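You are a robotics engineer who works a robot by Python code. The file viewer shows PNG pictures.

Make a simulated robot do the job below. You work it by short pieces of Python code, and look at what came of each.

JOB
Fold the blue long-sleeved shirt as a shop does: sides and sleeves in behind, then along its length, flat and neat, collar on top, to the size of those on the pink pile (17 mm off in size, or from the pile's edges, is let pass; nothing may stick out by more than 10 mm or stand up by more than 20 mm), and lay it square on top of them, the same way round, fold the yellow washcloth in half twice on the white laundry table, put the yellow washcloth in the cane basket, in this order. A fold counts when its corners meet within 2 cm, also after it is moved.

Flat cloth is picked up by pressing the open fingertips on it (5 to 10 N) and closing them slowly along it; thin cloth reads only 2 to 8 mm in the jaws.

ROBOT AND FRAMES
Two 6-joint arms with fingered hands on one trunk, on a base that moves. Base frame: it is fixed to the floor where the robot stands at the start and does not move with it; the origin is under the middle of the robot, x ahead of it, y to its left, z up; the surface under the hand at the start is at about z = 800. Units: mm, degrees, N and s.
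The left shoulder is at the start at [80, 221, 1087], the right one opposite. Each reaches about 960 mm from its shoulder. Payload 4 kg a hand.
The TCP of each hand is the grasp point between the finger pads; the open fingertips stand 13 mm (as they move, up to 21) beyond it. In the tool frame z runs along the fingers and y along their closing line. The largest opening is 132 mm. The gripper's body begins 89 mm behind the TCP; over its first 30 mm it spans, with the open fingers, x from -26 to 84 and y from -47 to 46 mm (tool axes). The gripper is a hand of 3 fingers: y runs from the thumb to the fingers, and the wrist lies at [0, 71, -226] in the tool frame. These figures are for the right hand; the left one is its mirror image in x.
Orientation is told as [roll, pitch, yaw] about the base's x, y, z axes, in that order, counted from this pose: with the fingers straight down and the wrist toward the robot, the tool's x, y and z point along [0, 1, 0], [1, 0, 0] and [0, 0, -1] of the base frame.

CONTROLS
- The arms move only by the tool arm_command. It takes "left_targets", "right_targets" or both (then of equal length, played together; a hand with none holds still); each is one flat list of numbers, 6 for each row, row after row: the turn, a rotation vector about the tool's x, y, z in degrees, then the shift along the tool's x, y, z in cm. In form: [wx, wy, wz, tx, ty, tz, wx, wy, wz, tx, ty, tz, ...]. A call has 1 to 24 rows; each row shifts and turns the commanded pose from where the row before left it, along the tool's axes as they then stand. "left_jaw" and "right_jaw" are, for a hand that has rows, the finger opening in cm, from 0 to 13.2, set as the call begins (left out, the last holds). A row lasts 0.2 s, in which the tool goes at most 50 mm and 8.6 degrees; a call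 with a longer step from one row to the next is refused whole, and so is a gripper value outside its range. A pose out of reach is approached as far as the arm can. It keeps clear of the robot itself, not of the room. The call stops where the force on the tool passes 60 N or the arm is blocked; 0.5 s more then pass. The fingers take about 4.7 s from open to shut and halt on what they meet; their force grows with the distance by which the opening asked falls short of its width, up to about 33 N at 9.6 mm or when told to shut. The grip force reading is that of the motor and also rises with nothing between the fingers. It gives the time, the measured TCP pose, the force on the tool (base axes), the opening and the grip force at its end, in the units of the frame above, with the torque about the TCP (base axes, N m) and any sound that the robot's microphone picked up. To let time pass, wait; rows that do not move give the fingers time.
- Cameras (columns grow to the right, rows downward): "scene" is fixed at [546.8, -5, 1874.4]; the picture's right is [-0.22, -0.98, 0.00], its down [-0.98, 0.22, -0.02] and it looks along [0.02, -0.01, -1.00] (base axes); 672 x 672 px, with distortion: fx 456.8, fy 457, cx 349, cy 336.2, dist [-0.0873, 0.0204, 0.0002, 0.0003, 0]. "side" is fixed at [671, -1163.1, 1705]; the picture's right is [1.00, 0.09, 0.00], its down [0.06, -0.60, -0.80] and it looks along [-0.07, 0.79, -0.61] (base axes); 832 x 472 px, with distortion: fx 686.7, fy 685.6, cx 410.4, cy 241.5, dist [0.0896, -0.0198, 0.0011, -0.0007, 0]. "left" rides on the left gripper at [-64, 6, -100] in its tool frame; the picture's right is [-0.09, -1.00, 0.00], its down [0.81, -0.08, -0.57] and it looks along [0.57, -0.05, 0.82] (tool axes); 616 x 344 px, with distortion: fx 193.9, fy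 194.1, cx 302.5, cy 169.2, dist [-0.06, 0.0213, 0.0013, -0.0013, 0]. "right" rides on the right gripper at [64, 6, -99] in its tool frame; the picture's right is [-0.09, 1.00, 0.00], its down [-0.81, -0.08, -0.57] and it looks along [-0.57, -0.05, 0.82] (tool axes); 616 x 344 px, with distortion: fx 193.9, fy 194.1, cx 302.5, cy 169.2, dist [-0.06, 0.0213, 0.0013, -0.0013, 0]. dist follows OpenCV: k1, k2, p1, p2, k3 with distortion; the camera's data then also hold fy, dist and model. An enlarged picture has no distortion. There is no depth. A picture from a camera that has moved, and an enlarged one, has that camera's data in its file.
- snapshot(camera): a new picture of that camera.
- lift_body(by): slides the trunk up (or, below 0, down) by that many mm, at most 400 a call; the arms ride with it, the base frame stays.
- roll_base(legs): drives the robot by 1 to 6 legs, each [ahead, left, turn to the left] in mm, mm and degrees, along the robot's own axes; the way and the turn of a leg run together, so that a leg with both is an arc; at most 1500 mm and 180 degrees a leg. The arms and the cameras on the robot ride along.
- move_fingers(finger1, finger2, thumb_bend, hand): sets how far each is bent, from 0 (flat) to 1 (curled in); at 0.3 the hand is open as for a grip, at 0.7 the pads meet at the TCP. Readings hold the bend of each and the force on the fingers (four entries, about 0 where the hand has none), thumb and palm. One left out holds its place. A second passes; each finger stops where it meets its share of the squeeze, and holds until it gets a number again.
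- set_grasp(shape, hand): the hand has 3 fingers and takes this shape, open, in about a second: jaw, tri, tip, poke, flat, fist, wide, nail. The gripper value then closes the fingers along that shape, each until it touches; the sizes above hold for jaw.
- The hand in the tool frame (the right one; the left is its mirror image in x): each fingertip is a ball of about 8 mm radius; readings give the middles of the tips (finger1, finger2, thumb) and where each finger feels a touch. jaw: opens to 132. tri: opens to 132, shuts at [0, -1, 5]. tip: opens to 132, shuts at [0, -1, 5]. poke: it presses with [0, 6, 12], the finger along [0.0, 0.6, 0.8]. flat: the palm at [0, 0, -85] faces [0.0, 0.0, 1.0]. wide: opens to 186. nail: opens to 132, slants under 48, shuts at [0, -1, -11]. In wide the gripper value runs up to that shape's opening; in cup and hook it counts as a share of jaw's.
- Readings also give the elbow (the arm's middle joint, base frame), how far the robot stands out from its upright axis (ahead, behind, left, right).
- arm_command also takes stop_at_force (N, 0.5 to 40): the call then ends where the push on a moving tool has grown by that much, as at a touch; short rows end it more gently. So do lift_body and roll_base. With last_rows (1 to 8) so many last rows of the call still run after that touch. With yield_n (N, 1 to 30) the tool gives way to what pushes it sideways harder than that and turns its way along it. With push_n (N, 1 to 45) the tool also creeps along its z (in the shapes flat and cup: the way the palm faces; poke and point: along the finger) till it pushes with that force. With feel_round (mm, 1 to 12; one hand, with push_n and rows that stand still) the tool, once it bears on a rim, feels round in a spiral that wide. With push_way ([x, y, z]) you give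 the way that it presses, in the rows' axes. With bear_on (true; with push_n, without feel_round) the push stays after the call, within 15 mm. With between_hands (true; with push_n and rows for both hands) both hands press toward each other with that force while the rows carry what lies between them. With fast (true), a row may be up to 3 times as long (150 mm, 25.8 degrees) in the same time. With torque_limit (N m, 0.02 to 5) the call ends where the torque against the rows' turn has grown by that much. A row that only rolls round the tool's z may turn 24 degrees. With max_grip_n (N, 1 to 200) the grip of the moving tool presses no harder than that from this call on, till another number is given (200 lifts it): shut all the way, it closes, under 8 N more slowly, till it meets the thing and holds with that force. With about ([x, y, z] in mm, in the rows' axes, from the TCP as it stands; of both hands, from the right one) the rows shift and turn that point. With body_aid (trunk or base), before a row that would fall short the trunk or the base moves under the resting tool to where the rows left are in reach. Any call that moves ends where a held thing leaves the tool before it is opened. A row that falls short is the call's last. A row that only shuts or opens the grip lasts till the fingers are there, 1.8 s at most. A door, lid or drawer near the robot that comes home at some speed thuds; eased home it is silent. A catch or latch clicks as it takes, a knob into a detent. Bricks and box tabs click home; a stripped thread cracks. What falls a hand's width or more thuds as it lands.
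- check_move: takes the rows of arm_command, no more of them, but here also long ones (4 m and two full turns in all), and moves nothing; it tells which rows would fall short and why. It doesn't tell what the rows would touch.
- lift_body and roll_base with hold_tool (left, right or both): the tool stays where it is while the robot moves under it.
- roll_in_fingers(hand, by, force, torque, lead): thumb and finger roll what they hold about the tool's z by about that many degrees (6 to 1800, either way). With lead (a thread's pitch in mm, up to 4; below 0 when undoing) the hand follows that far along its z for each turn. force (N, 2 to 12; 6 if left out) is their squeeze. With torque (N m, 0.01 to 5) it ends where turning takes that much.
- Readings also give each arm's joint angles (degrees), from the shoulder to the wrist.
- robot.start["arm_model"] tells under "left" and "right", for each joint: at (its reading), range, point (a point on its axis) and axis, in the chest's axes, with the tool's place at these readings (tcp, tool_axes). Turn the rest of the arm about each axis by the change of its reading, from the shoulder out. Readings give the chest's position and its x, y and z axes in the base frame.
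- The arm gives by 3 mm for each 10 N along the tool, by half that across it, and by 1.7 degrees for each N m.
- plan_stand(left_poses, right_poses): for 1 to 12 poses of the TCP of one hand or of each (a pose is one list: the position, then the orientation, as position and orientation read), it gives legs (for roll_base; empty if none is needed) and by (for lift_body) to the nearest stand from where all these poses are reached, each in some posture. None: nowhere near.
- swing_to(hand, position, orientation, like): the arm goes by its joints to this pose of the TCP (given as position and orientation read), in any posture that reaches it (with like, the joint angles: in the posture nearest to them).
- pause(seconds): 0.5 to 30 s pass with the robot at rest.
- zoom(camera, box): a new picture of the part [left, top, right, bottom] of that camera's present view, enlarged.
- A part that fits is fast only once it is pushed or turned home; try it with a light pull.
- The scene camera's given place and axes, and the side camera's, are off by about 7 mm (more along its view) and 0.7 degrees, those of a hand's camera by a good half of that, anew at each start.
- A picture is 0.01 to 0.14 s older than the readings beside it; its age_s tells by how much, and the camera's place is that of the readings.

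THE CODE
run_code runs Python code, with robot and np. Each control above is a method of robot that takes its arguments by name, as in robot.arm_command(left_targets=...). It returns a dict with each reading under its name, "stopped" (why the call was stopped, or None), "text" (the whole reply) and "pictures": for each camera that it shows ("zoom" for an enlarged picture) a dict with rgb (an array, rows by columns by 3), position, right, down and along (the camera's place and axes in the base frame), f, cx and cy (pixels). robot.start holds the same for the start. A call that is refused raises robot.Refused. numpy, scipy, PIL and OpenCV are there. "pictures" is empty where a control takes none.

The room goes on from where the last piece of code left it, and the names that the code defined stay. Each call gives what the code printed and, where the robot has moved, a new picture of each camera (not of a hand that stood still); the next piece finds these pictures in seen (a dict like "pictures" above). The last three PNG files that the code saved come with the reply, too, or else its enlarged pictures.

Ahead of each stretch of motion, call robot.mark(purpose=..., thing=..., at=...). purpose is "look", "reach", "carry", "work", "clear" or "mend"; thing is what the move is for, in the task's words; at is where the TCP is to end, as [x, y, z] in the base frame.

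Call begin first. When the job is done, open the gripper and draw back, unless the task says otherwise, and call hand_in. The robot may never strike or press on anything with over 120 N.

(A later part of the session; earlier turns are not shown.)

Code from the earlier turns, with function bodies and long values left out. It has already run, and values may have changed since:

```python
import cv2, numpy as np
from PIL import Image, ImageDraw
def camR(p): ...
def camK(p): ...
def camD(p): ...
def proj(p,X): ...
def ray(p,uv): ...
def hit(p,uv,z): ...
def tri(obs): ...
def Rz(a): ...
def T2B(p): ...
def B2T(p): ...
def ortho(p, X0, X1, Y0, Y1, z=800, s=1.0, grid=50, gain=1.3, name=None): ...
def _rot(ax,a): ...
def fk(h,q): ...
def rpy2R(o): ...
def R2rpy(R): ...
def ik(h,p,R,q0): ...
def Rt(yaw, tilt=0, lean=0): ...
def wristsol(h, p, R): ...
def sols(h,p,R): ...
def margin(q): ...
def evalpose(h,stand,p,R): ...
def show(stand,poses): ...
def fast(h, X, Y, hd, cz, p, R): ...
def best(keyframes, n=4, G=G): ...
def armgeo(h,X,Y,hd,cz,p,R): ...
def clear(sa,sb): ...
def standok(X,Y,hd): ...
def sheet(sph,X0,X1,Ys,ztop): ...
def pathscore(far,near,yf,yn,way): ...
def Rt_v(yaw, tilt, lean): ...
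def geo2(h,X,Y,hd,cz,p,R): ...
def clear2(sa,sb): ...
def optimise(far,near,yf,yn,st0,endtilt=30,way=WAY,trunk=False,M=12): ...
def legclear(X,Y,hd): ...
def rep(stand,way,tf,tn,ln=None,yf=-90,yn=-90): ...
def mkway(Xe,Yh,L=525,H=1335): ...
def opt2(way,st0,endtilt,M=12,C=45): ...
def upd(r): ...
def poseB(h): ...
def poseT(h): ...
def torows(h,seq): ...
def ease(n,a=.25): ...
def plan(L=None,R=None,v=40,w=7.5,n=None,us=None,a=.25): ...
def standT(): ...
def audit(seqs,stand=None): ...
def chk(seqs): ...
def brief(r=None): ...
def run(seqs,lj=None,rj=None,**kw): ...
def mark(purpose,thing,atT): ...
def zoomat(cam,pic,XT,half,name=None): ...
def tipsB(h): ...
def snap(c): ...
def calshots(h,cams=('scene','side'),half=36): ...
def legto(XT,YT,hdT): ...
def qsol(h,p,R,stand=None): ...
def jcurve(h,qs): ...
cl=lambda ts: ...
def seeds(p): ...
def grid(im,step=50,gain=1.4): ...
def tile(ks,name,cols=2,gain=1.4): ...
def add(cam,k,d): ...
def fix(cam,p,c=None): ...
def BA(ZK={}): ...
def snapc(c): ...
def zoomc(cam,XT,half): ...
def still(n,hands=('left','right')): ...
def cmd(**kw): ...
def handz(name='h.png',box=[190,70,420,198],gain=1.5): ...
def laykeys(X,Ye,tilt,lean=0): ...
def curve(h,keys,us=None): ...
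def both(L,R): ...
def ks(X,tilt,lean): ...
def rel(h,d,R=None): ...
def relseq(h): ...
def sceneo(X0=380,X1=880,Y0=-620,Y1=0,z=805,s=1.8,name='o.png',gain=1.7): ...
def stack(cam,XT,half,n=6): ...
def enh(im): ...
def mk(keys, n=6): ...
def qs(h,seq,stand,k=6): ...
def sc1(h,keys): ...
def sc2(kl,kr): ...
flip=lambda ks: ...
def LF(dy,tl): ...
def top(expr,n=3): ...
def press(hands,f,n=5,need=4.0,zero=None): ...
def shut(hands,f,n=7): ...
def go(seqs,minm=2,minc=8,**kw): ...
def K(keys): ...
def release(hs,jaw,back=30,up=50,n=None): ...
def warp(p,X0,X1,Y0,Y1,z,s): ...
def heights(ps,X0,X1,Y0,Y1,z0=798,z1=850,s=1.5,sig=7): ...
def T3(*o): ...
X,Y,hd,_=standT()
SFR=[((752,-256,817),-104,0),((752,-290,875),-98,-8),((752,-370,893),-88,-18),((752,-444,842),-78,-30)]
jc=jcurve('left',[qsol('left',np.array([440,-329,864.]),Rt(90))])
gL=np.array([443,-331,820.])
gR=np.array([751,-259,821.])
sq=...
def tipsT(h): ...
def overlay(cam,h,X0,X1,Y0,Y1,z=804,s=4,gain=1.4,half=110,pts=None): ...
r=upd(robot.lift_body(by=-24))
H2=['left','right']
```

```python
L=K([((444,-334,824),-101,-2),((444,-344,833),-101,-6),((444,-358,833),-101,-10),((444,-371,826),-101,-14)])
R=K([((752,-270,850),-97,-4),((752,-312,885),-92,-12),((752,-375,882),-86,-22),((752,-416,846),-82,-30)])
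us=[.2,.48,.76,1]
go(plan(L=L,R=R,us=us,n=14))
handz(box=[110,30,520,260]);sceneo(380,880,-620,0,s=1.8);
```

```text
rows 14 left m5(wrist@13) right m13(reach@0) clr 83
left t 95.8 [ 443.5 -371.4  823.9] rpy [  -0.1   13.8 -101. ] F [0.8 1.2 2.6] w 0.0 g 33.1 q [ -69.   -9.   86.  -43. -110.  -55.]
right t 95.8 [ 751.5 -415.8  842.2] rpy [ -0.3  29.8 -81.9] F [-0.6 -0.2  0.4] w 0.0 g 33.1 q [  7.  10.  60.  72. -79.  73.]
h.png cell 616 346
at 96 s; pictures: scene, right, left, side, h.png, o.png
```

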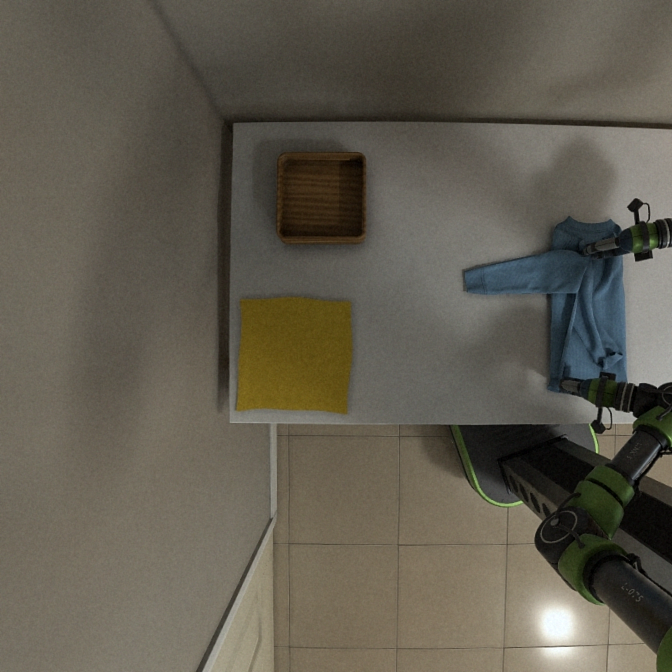

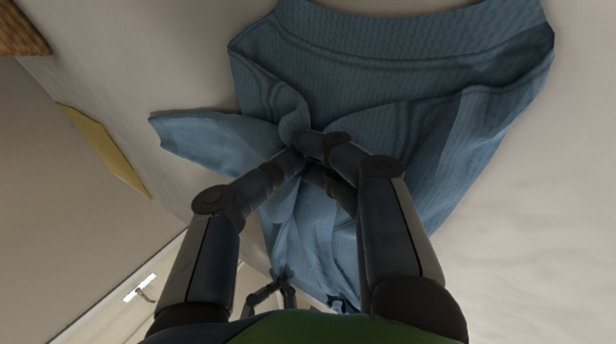

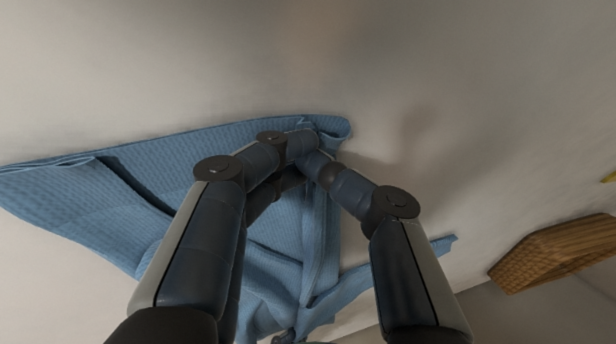

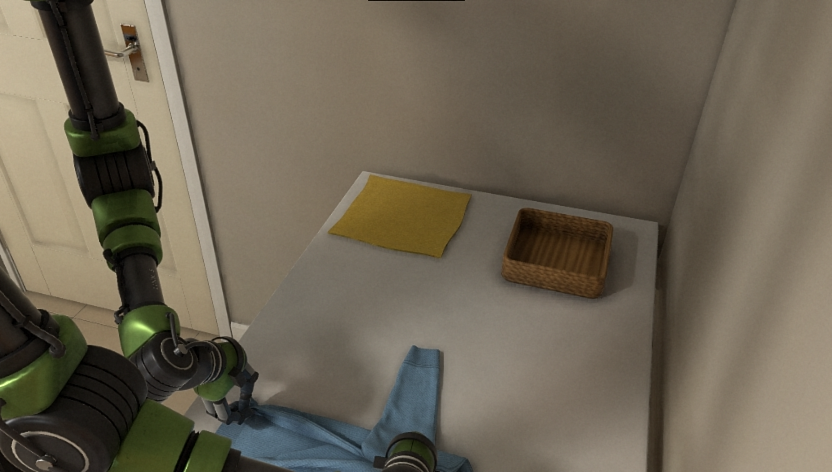

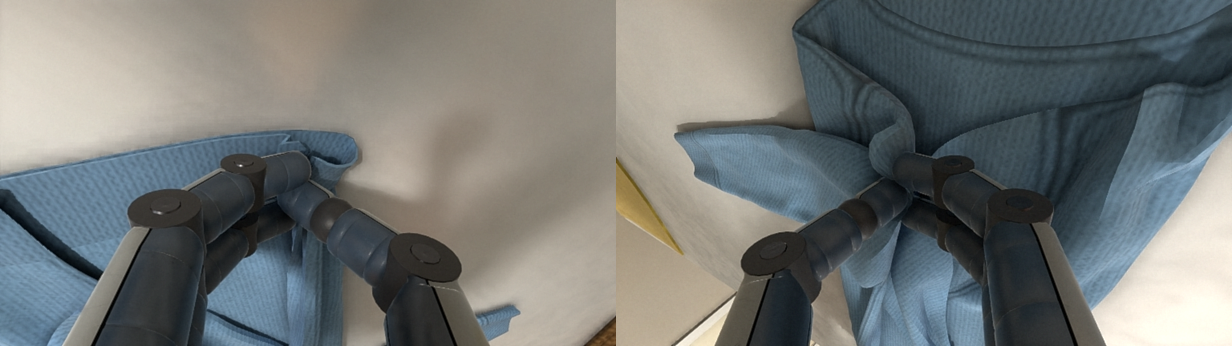

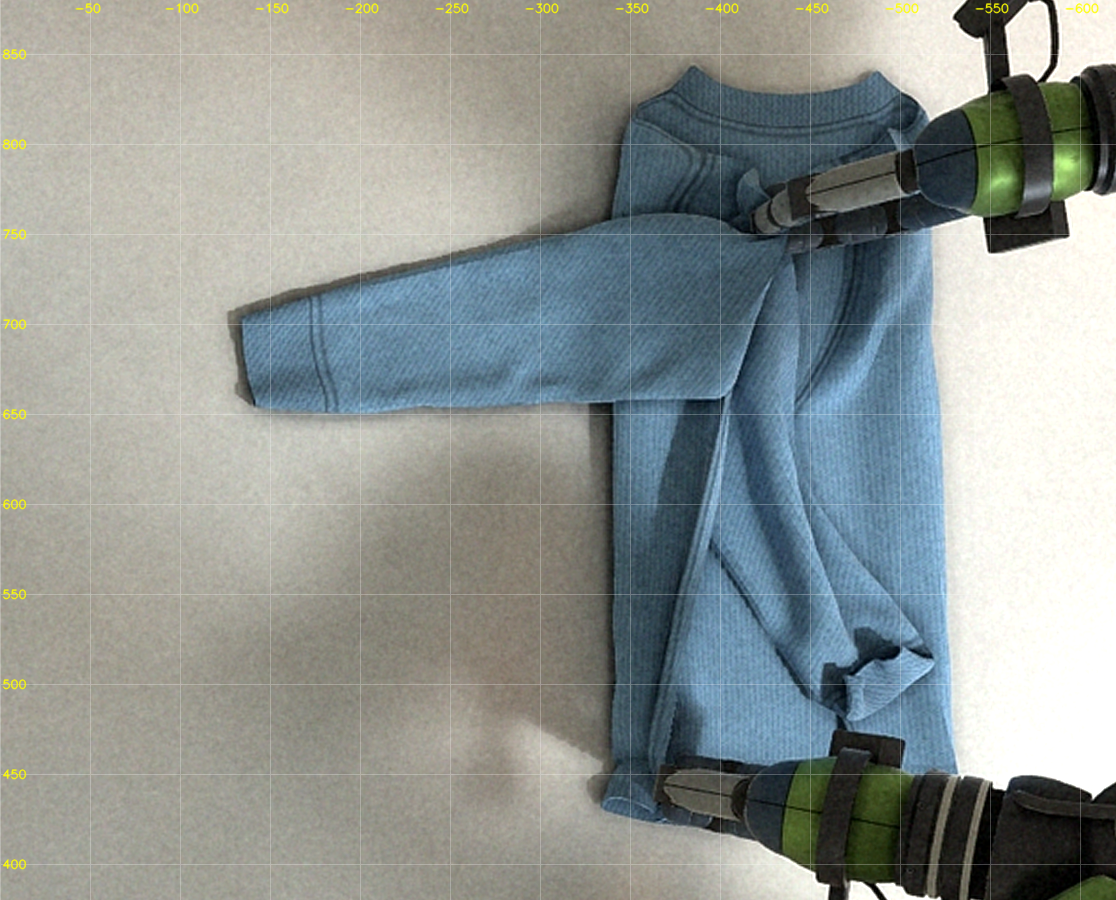

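```python
go(plan(L=K([((442,-396,824),-108,-10)]),v=8))
zl=robot.zoom(camera='left',box=[150,50,460,224])['pictures']['zoom']
A=sceneo(380,700,-560,-280,s=2.2,name=None)
sq={'left':K([((442,-398,824),-109,-10),((442,-401,824),-110,-9),((441,-405,824),-111,-8),((441,-411,824),-112,-7),((440,-418,824),-113,-6),((440,-424,825),-114,-5)])}
mark('clear','blue shirt',(440,-424,825))
go(sq,lj=22)
tile([zl,robot.zoom(camera='left',box=[150,50,460,224])['pictures']['zoom']],'h.png',2,1.5)
Image.fromarray(np.hstack([A,sceneo(380,700,-560,-280,s=2.2,name=None)])).save('o.png')
```

```text
rows 5 left m6(wrist@0) clr 107
left t 97.3 [ 441.7 -396.2  824.3] rpy [   0.1   10.1 -107.9] F [0.5 1.1 1.6] w 0.0 g 32.6 q [ -72.  -10.   88.  -42. -106.  -58.]
right t 97.3 [ 751.3 -415.9  842.5] rpy [ -0.3  29.8 -81.9] F [-0.  -0.3  0.2] w 0.0 g 33.3 q [  7.  10.  60.  72. -79.  73.]
rows 6 left m10(wrist@0) clr 98
left t 99.1 [ 440.3 -423.5  824.9] rpy [   0.1    5.1 -114.3] F [-0.2  1.   1.6] w 22.7 g 6.4 q [ -73.  -10.   90.  -40. -102.  -62.]
right t 99.1 [ 751.4 -416.   842.5] rpy [ -0.3  29.8 -81.9] F [-0.4  0.1  0.1] w 0.0 g 33.4 q [  7.  10.  60.  72. -79.  73.]
h.png cell 616 346
at 99 s; pictures: scene, left, side, h.png, o.png
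```

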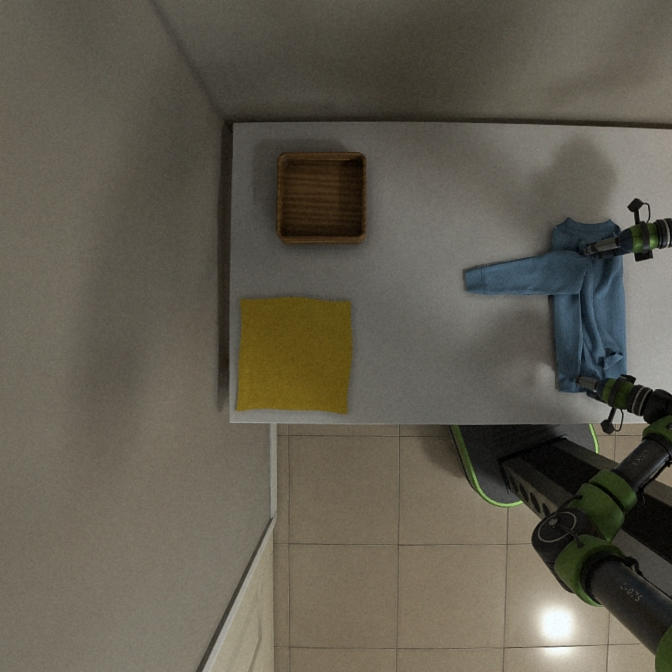

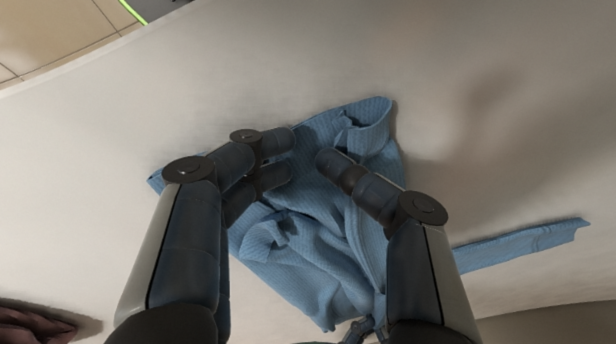

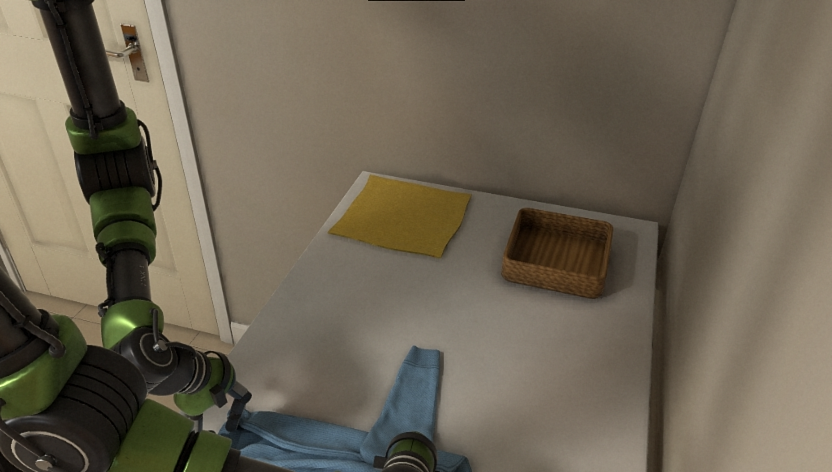

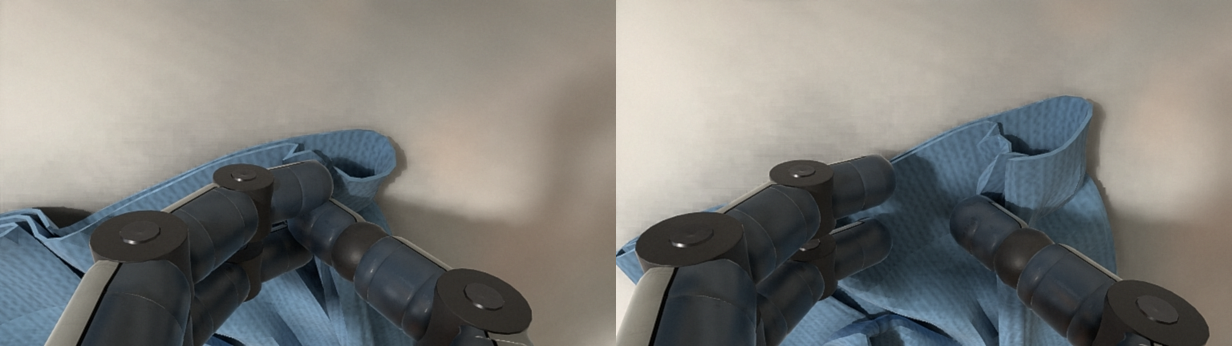

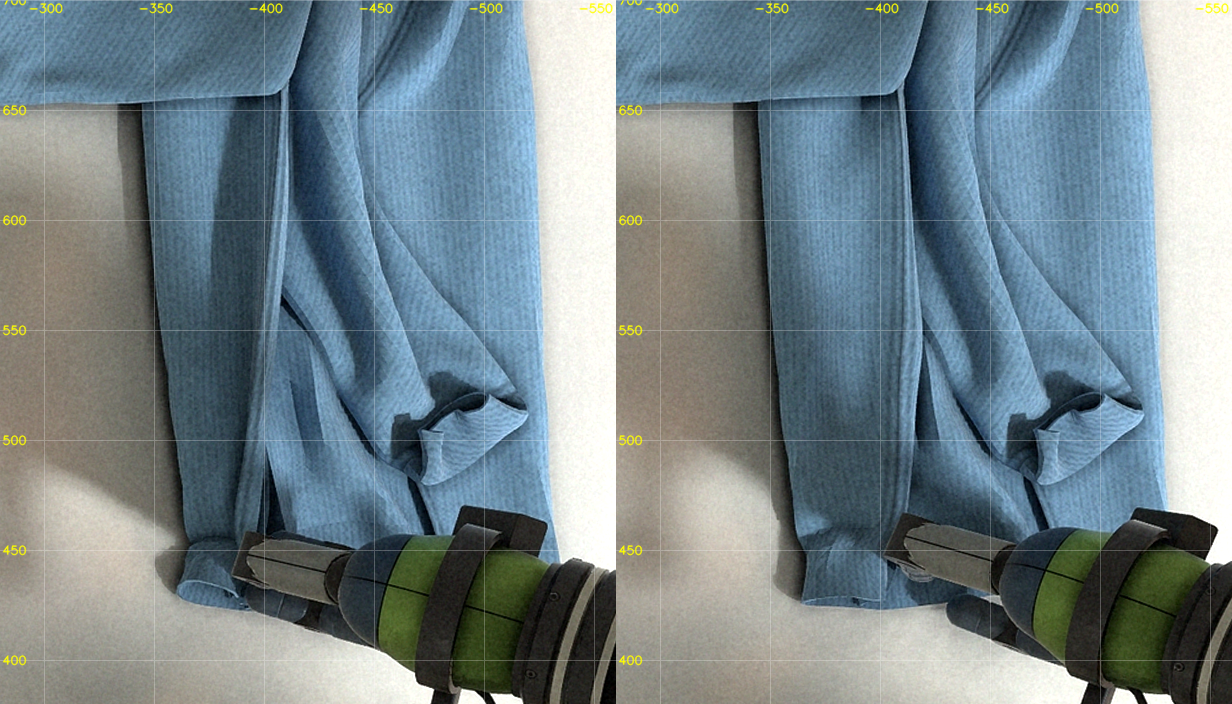

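```python
z1=robot.zoom(camera='left',box=[270,70,430,190])['pictures']['zoom'];z2=robot.zoom(camera='left',box=[130,90,420,330])['pictures']['zoom']
z3=zoomc('side',(500,-390,815),85);z4=zoomc('scene',(480,-430,815),56)
tile([z1,z2],'a.png',2,1.6);tile([z3,z4],'b.png',2,1.9)
tile([zoomc('right',(470,-420,815),70)],'c.png',1,1.8)
```

```text
a.png cell 616 346
b.png cell 832 672
c.png cell 616 346
at 99 s; pictures: a.png, b.png, c.png
```

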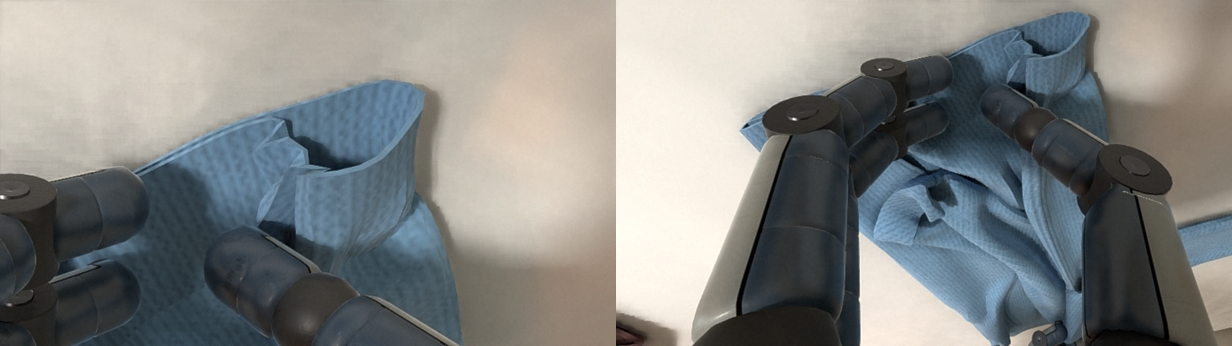

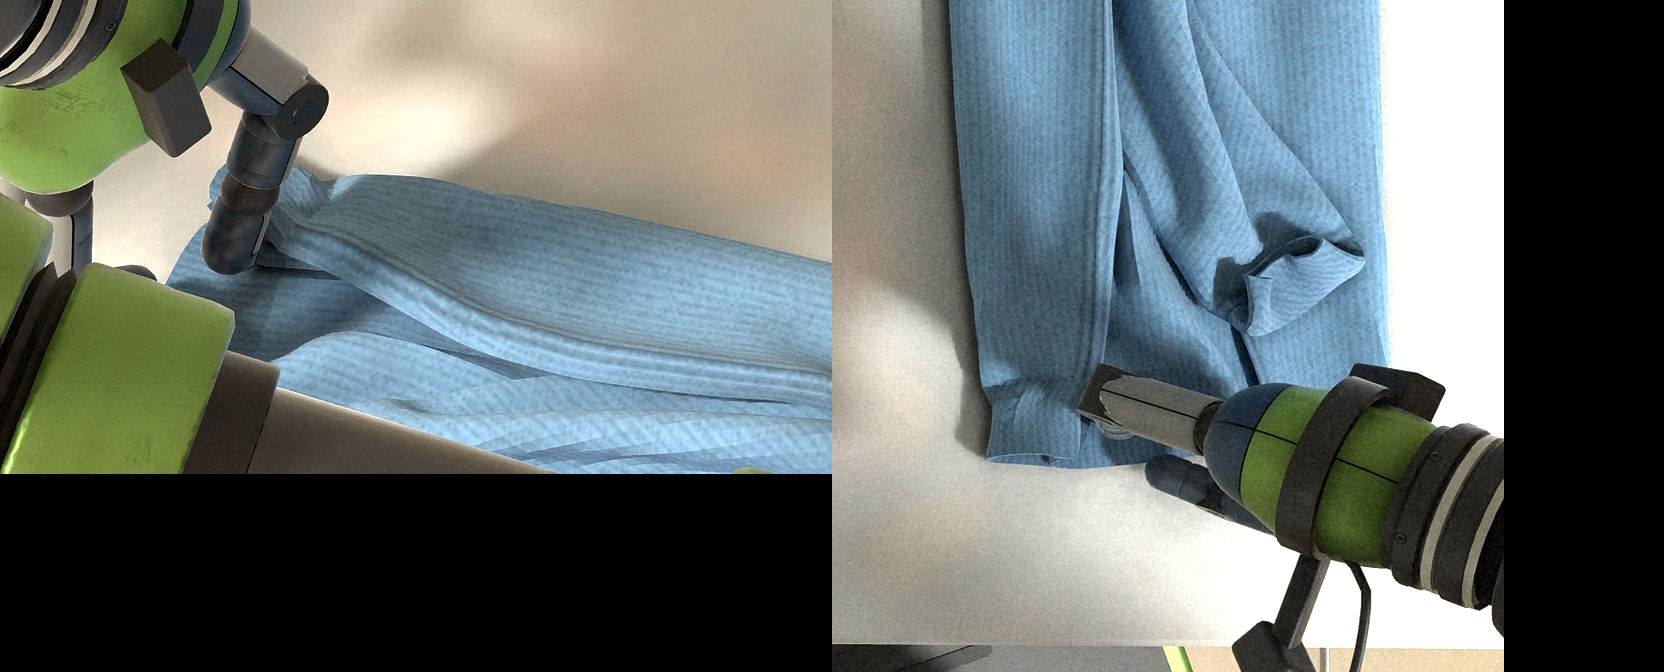

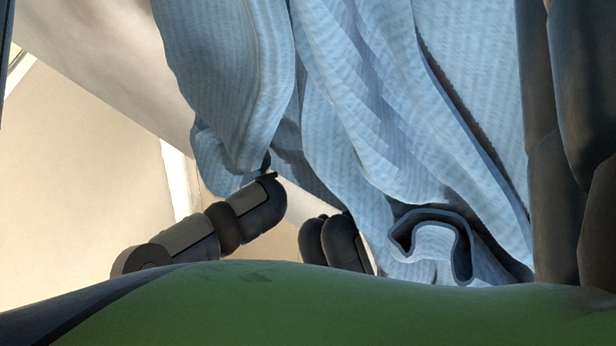

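```python
go(plan(L=K([((437,-429,832),-114,-4),((436,-420,868),-114,0)]),v=12))
z1=robot.zoom(camera='left',box=[200,50,440,200])['pictures']['zoom']
z3=zoomc('side',(500,-390,815),85);z4=zoomc('scene',(480,-430,815),56)
tile([z1,zoomc('right',(470,-420,815),70)],'a.png',2,1.6);tile([z3,z4],'b.png',2,1.9)
```

```text
rows 6 left m11(wrist@5) clr 89
left t 101.0 [ 435.7 -419.5  868. ] rpy [  -0.1    0.2 -113.8] F [0.3 0.4 1.7] w 22.1 g 0.2 q [ -70.  -14.  102.  -37. -104.  -68.]
right t 101.0 [ 751.4 -415.9  842.5] rpy [ -0.3  29.8 -81.9] F [-0.7 -0.3  0.2] w 0.0 g 33.1 q [  7.  10.  60.  72. -79.  73.]
a.png cell 616 346
b.png cell 832 672
at 101 s; pictures: scene, left, side, a.png, b.png
```

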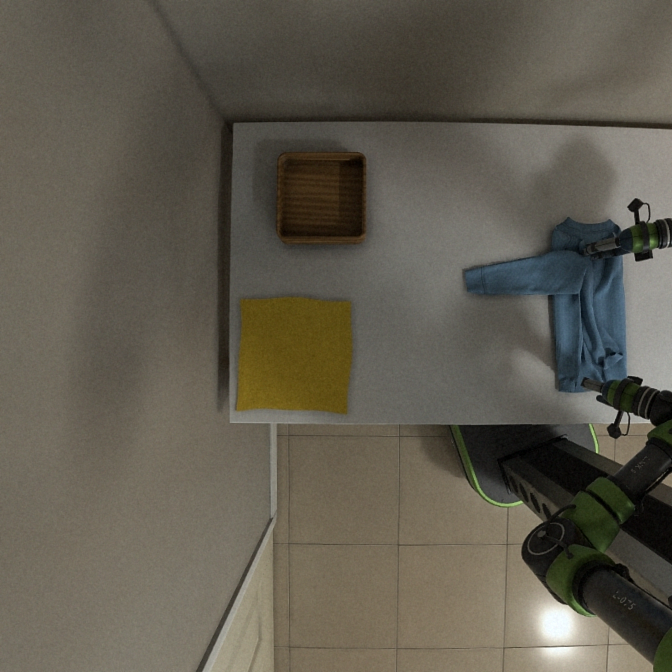

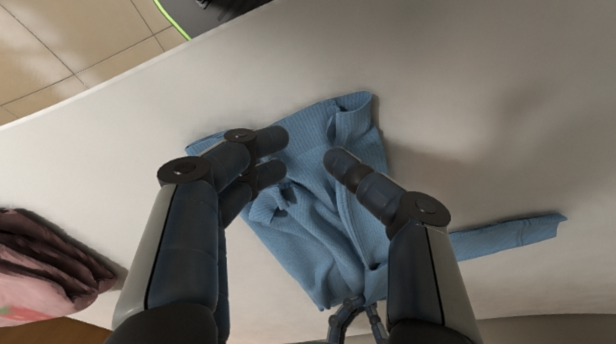

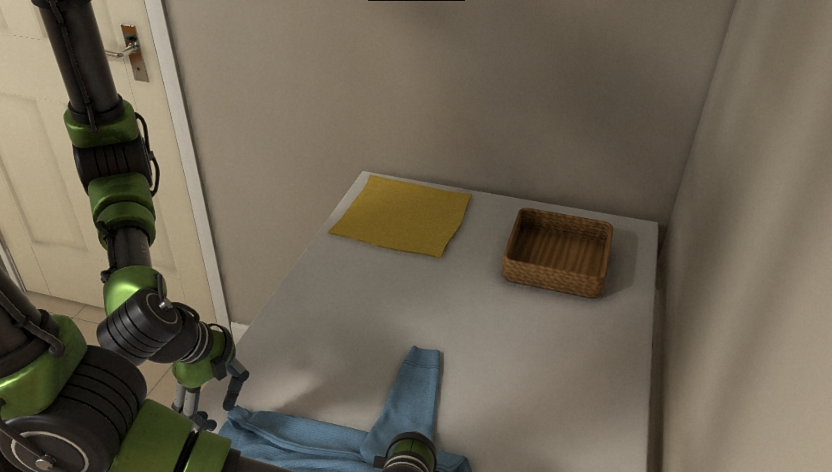

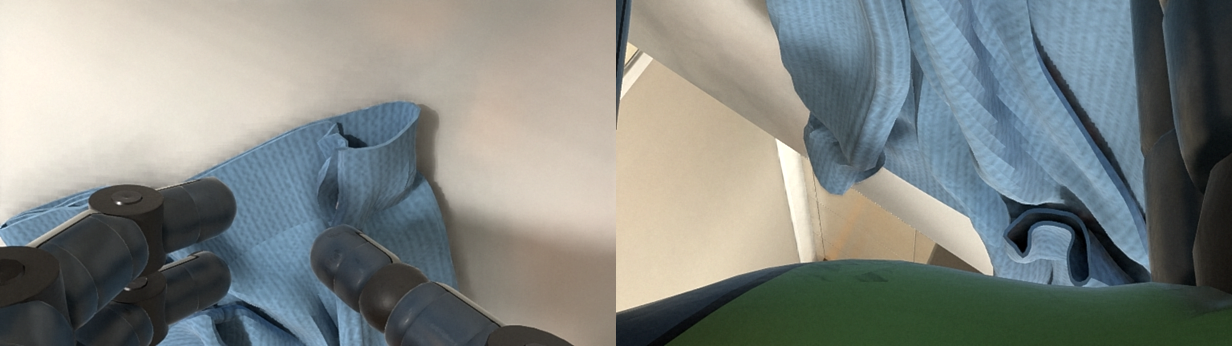

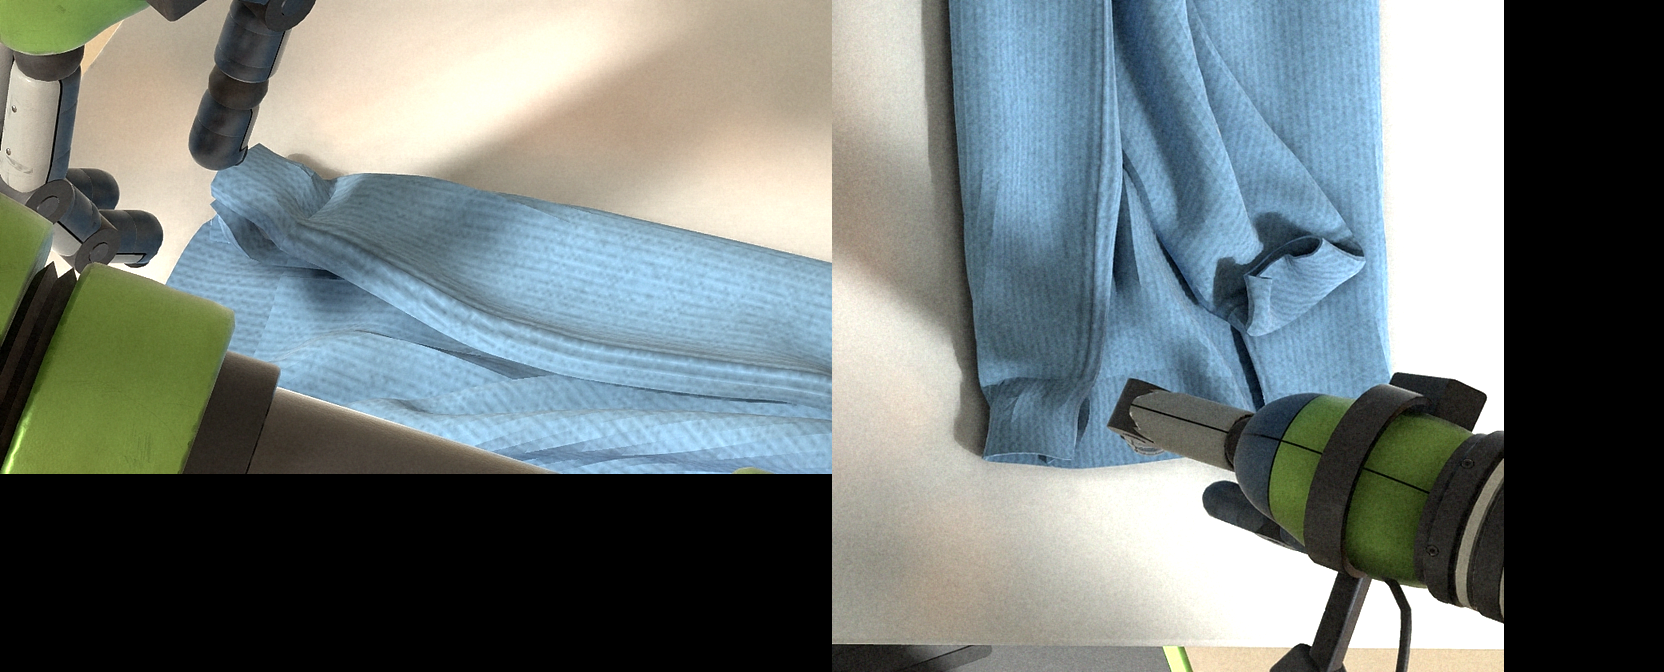

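```python
def stackbox(cam,box,n=4):
    zs=[robot.zoom(camera=cam,box=box)['pictures']['zoom'] for i in range(n)];p=fix(cam,zs[0]);p['rgb']=np.mean([z['rgb'].astype(float) for z in zs],0).astype(np.float32);return p
def big(p,k=2,gain=1.6,gam=.8):
    im=np.clip((np.clip(p['rgb']*gain,0,255)/255)**gam*255,0,255).astype(np.uint8);return cv2.resize(im,None,fx=k,fy=k,interpolation=cv2.INTER_CUBIC)
za=stackbox('left',[300,85,400,141]);Image.fromarray(big(za)).save('a.png')
zb=stack('scene',(445,-385,815),20);zc=stack('side',(450,-385,815),35)
Image.fromarray(np.hstack([big(zb,1,1.9),cv2.resize(big(zc,1,1.9),(1180,672))])).save('b.png')
zd=stackbox('left',[175,95,330,182]);Image.fromarray(big(zd)).save('c.png')
```

```text
at 102 s; pictures: a.png, b.png, c.png
```

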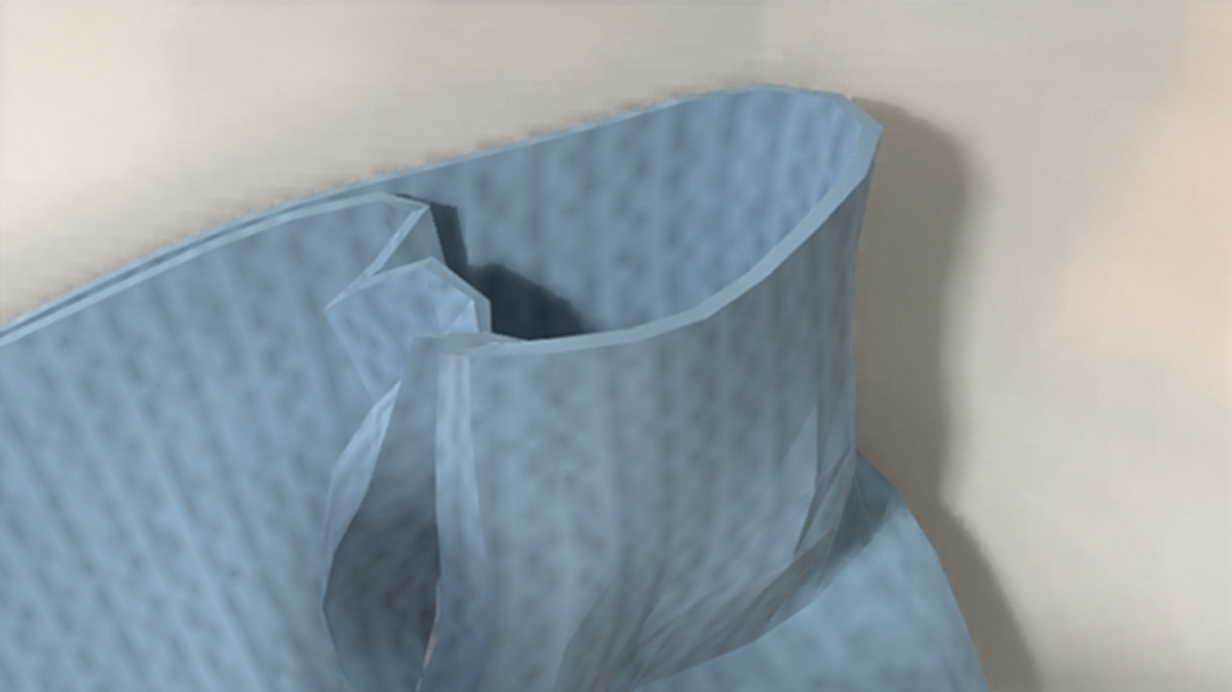

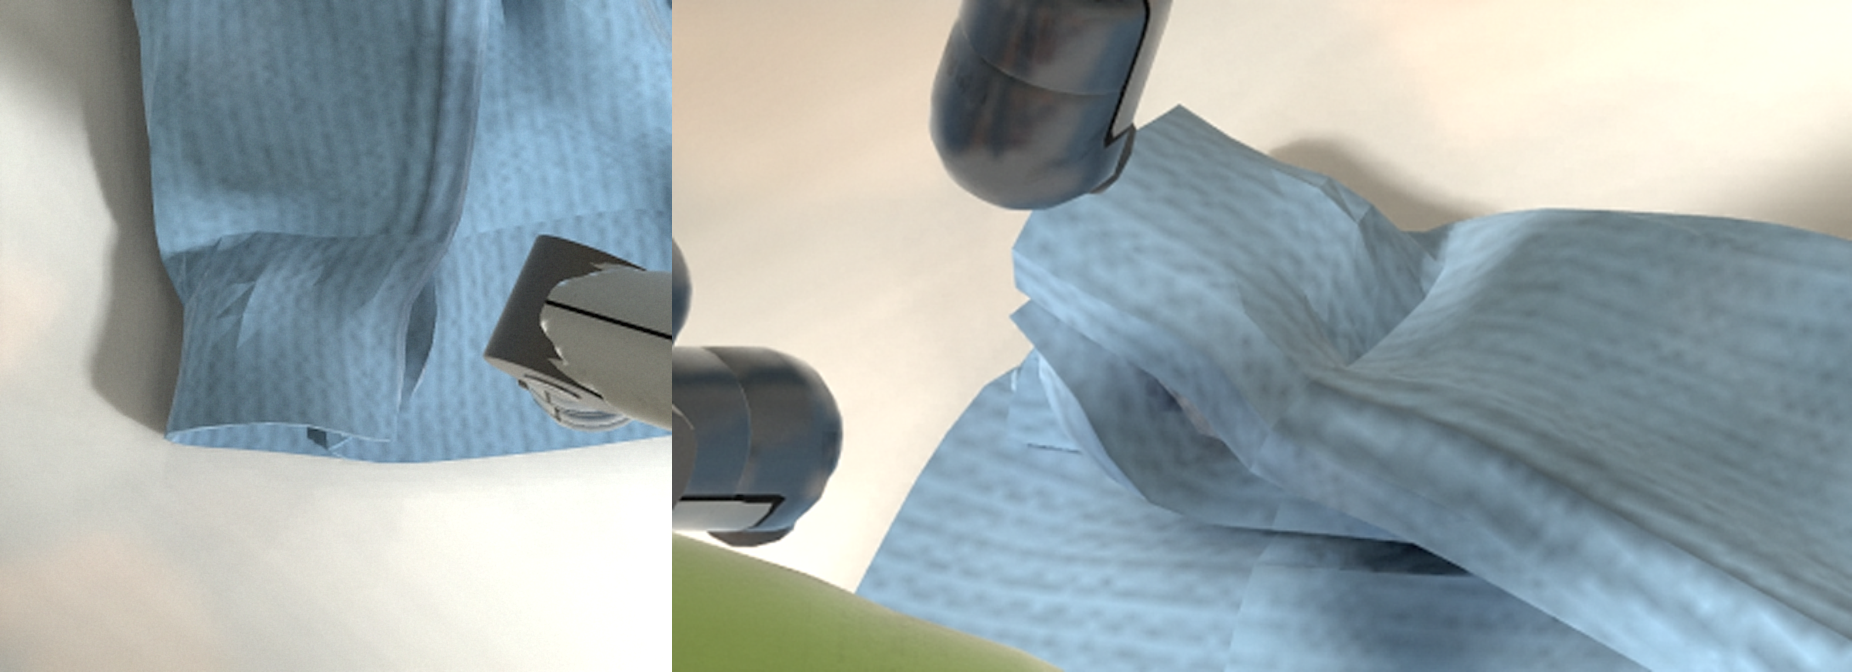

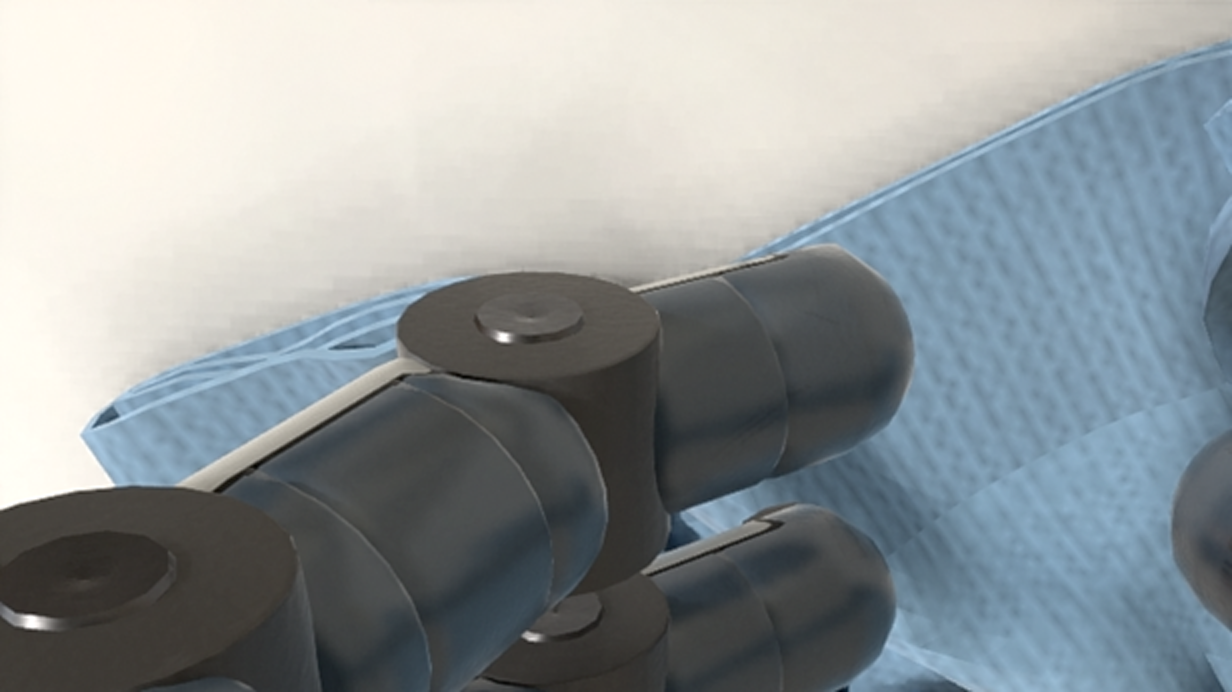

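```python
def tcp_for(tip,yaw,tilt,jaw,which='f'):
    R=Rt(yaw,tilt);off=np.array([0,jaw/2+8,5.]) if which=='f' else np.array([0,-jaw/2-9,4.]);return (np.array(tip,float)-R@off,R)
mark('mend','blue shirt hem',tcp_for((445,-374,813.5),-97,-11,70)[0])
go(plan(L=[tcp_for((442,-440,850),-104,-7,70),tcp_for((443,-434,823),-100,-11,70)],n=9),lj=70)
go(plan(L=[tcp_for((444,-420,815),-99,-11,70),tcp_for((445,-400,813.5),-98,-11,70),tcp_for((445,-375,813.5),-97,-11,70)],v=7))
print(tipsT('left'))
za=stackbox('left',[170,70,370,182],1);zb=zoomc('scene',(480,-420,815),56);zc=zoomc('side',(480,-385,815),70)
Image.fromarray(big(za,1.6)).save('a.png');tile([zc,zb],'b.png',2,1.9)
```

```text
rows 9 left m4(wrist@8) clr 84
left t 104.0 [ 450.  -394.4  835.3] rpy [ -0.1  10.7 -99.9] F [0.6 0.6 2.5] w 69.4 g 0.0 q [ -69.   -8.   88.  -40. -111.  -56.]
right t 104.0 [ 751.4 -416.   842.5] rpy [ -0.3  29.8 -81.9] F [-0.4 -0.4  0.4] w 0.0 g 32.6 q [  7.  10.  60.  72. -79.  73.]
rows 12 left m4(wrist@0) clr 91
left t 106.7 [ 450.3 -334.1  826.7] rpy [ -0.2  10.9 -97.3] F [0.9 0.  2. ] w 69.4 g 0.0 q [ -60.  -13.   91.  -43. -106.  -59.]
right t 106.7 [ 751.4 -415.9  842.5] rpy [ -0.3  29.8 -81.9] F [-0.3 -0.5  0.4] w 0.0 g 32.7 q [  7.  10.  60.  72. -79.  73.]
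[[ 433.4 -373.3  813.2]
 [ 457.2 -376.   813.3]
 [ 455.9 -290.7  831.6]]
b.png cell 832 672
at 107 s; pictures: scene, left, side, a.png, b.png
```

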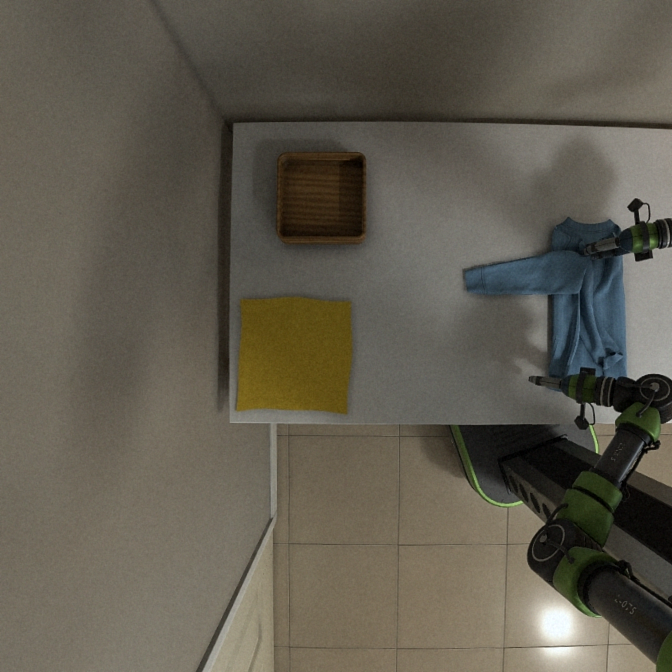

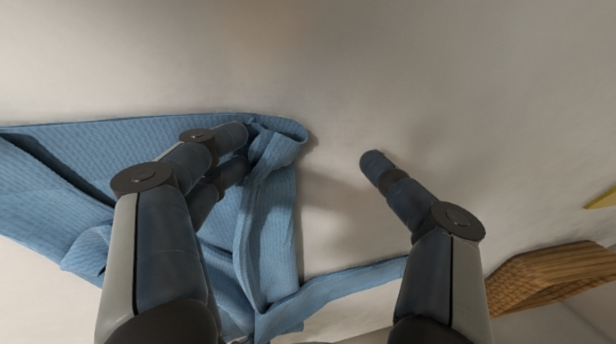

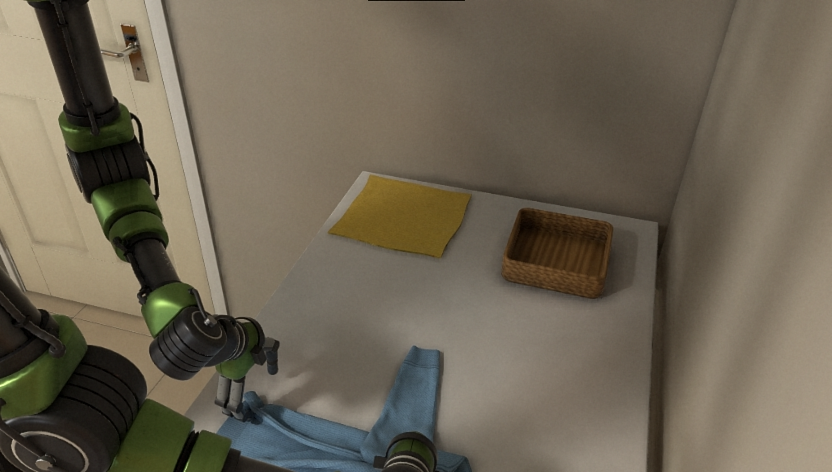

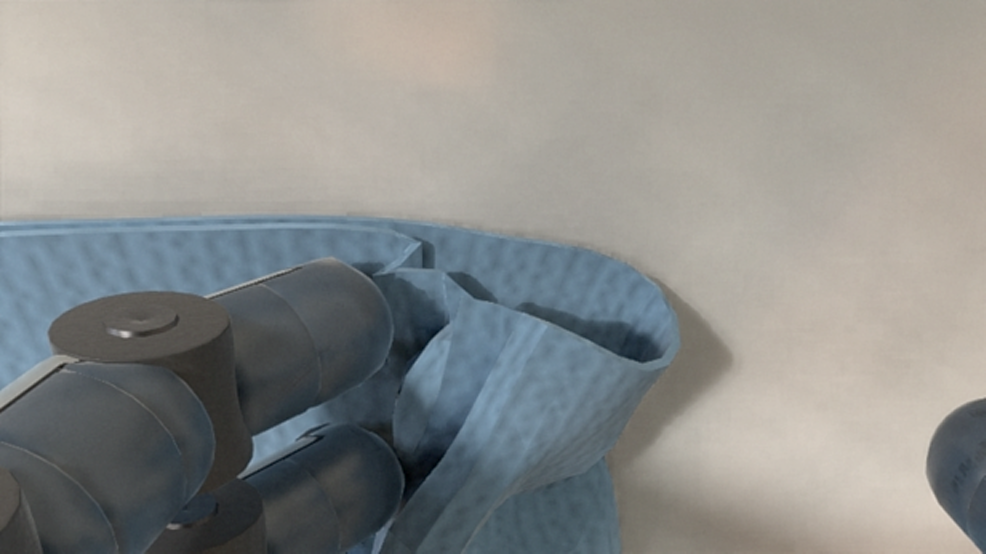

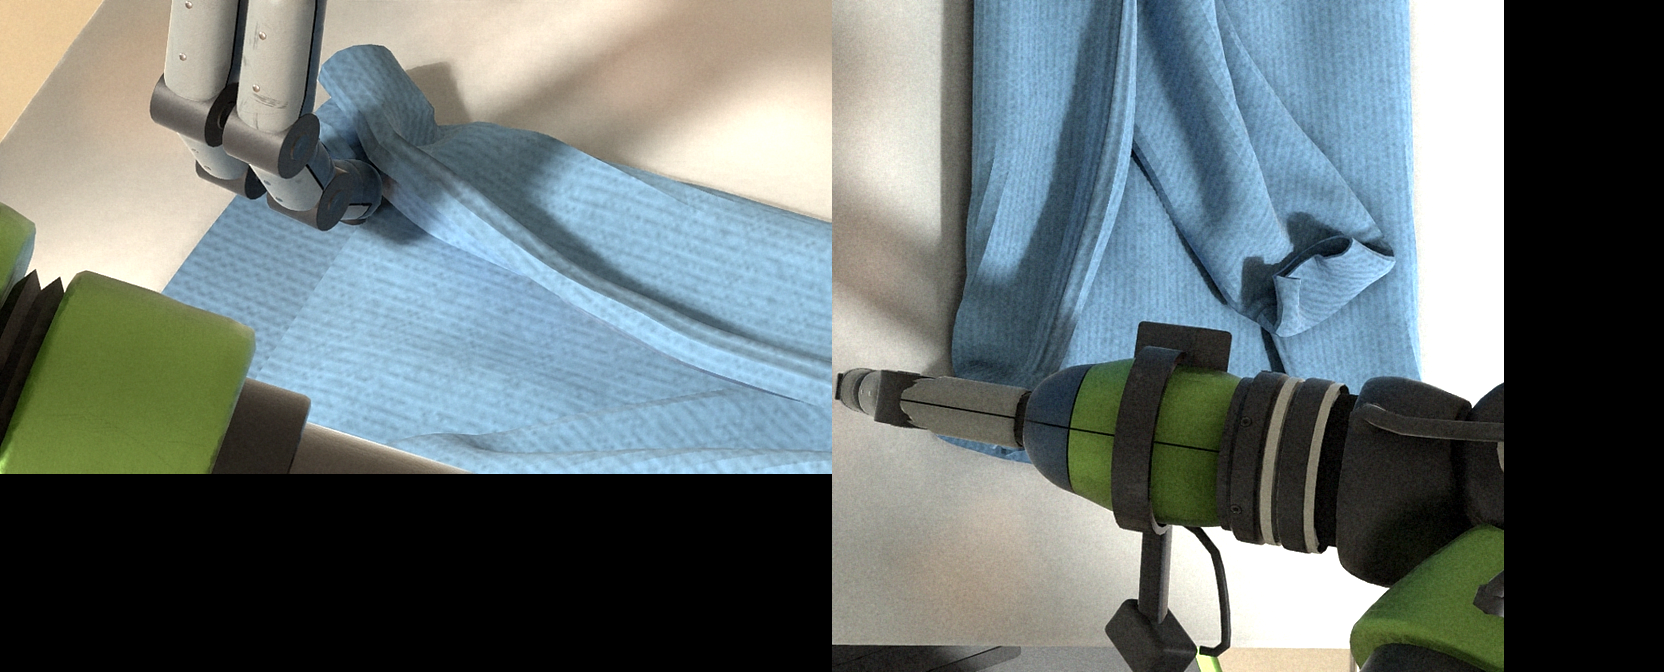

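```python
go(plan(L=[tcp_for((445,-392,817),-99,-10,70),tcp_for((445,-408,835),-102,-6,70),tcp_for((447,-408,860),-104,0,70)],v=12))
za=stackbox('left',[210,60,410,172],2);zb=zoomc('scene',(480,-420,815),56);zc=zoomc('side',(480,-385,815),70)
Image.fromarray(big(za,1.6)).save('a.png');tile([zc,zb],'b.png',2,1.9)
```

```text
rows 9 left m9(wrist@2) clr 119
left t 109.1 [ 457.  -365.6  865.2] rpy [   0.1    0.4 -104. ] F [0.1 0.2 1.3] w 69.4 g 0.1 q [ -58.  -15.  102.  -38. -103.  -69.]
right t 109.1 [ 751.4 -415.9  842.5] rpy [ -0.3  29.8 -81.9] F [-0.3 -0.2  0.3] w 0.0 g 33.4 q [  7.  10.  60.  72. -79.  73.]
b.png cell 832 672
at 109 s; pictures: scene, left, side, a.png, b.png
```

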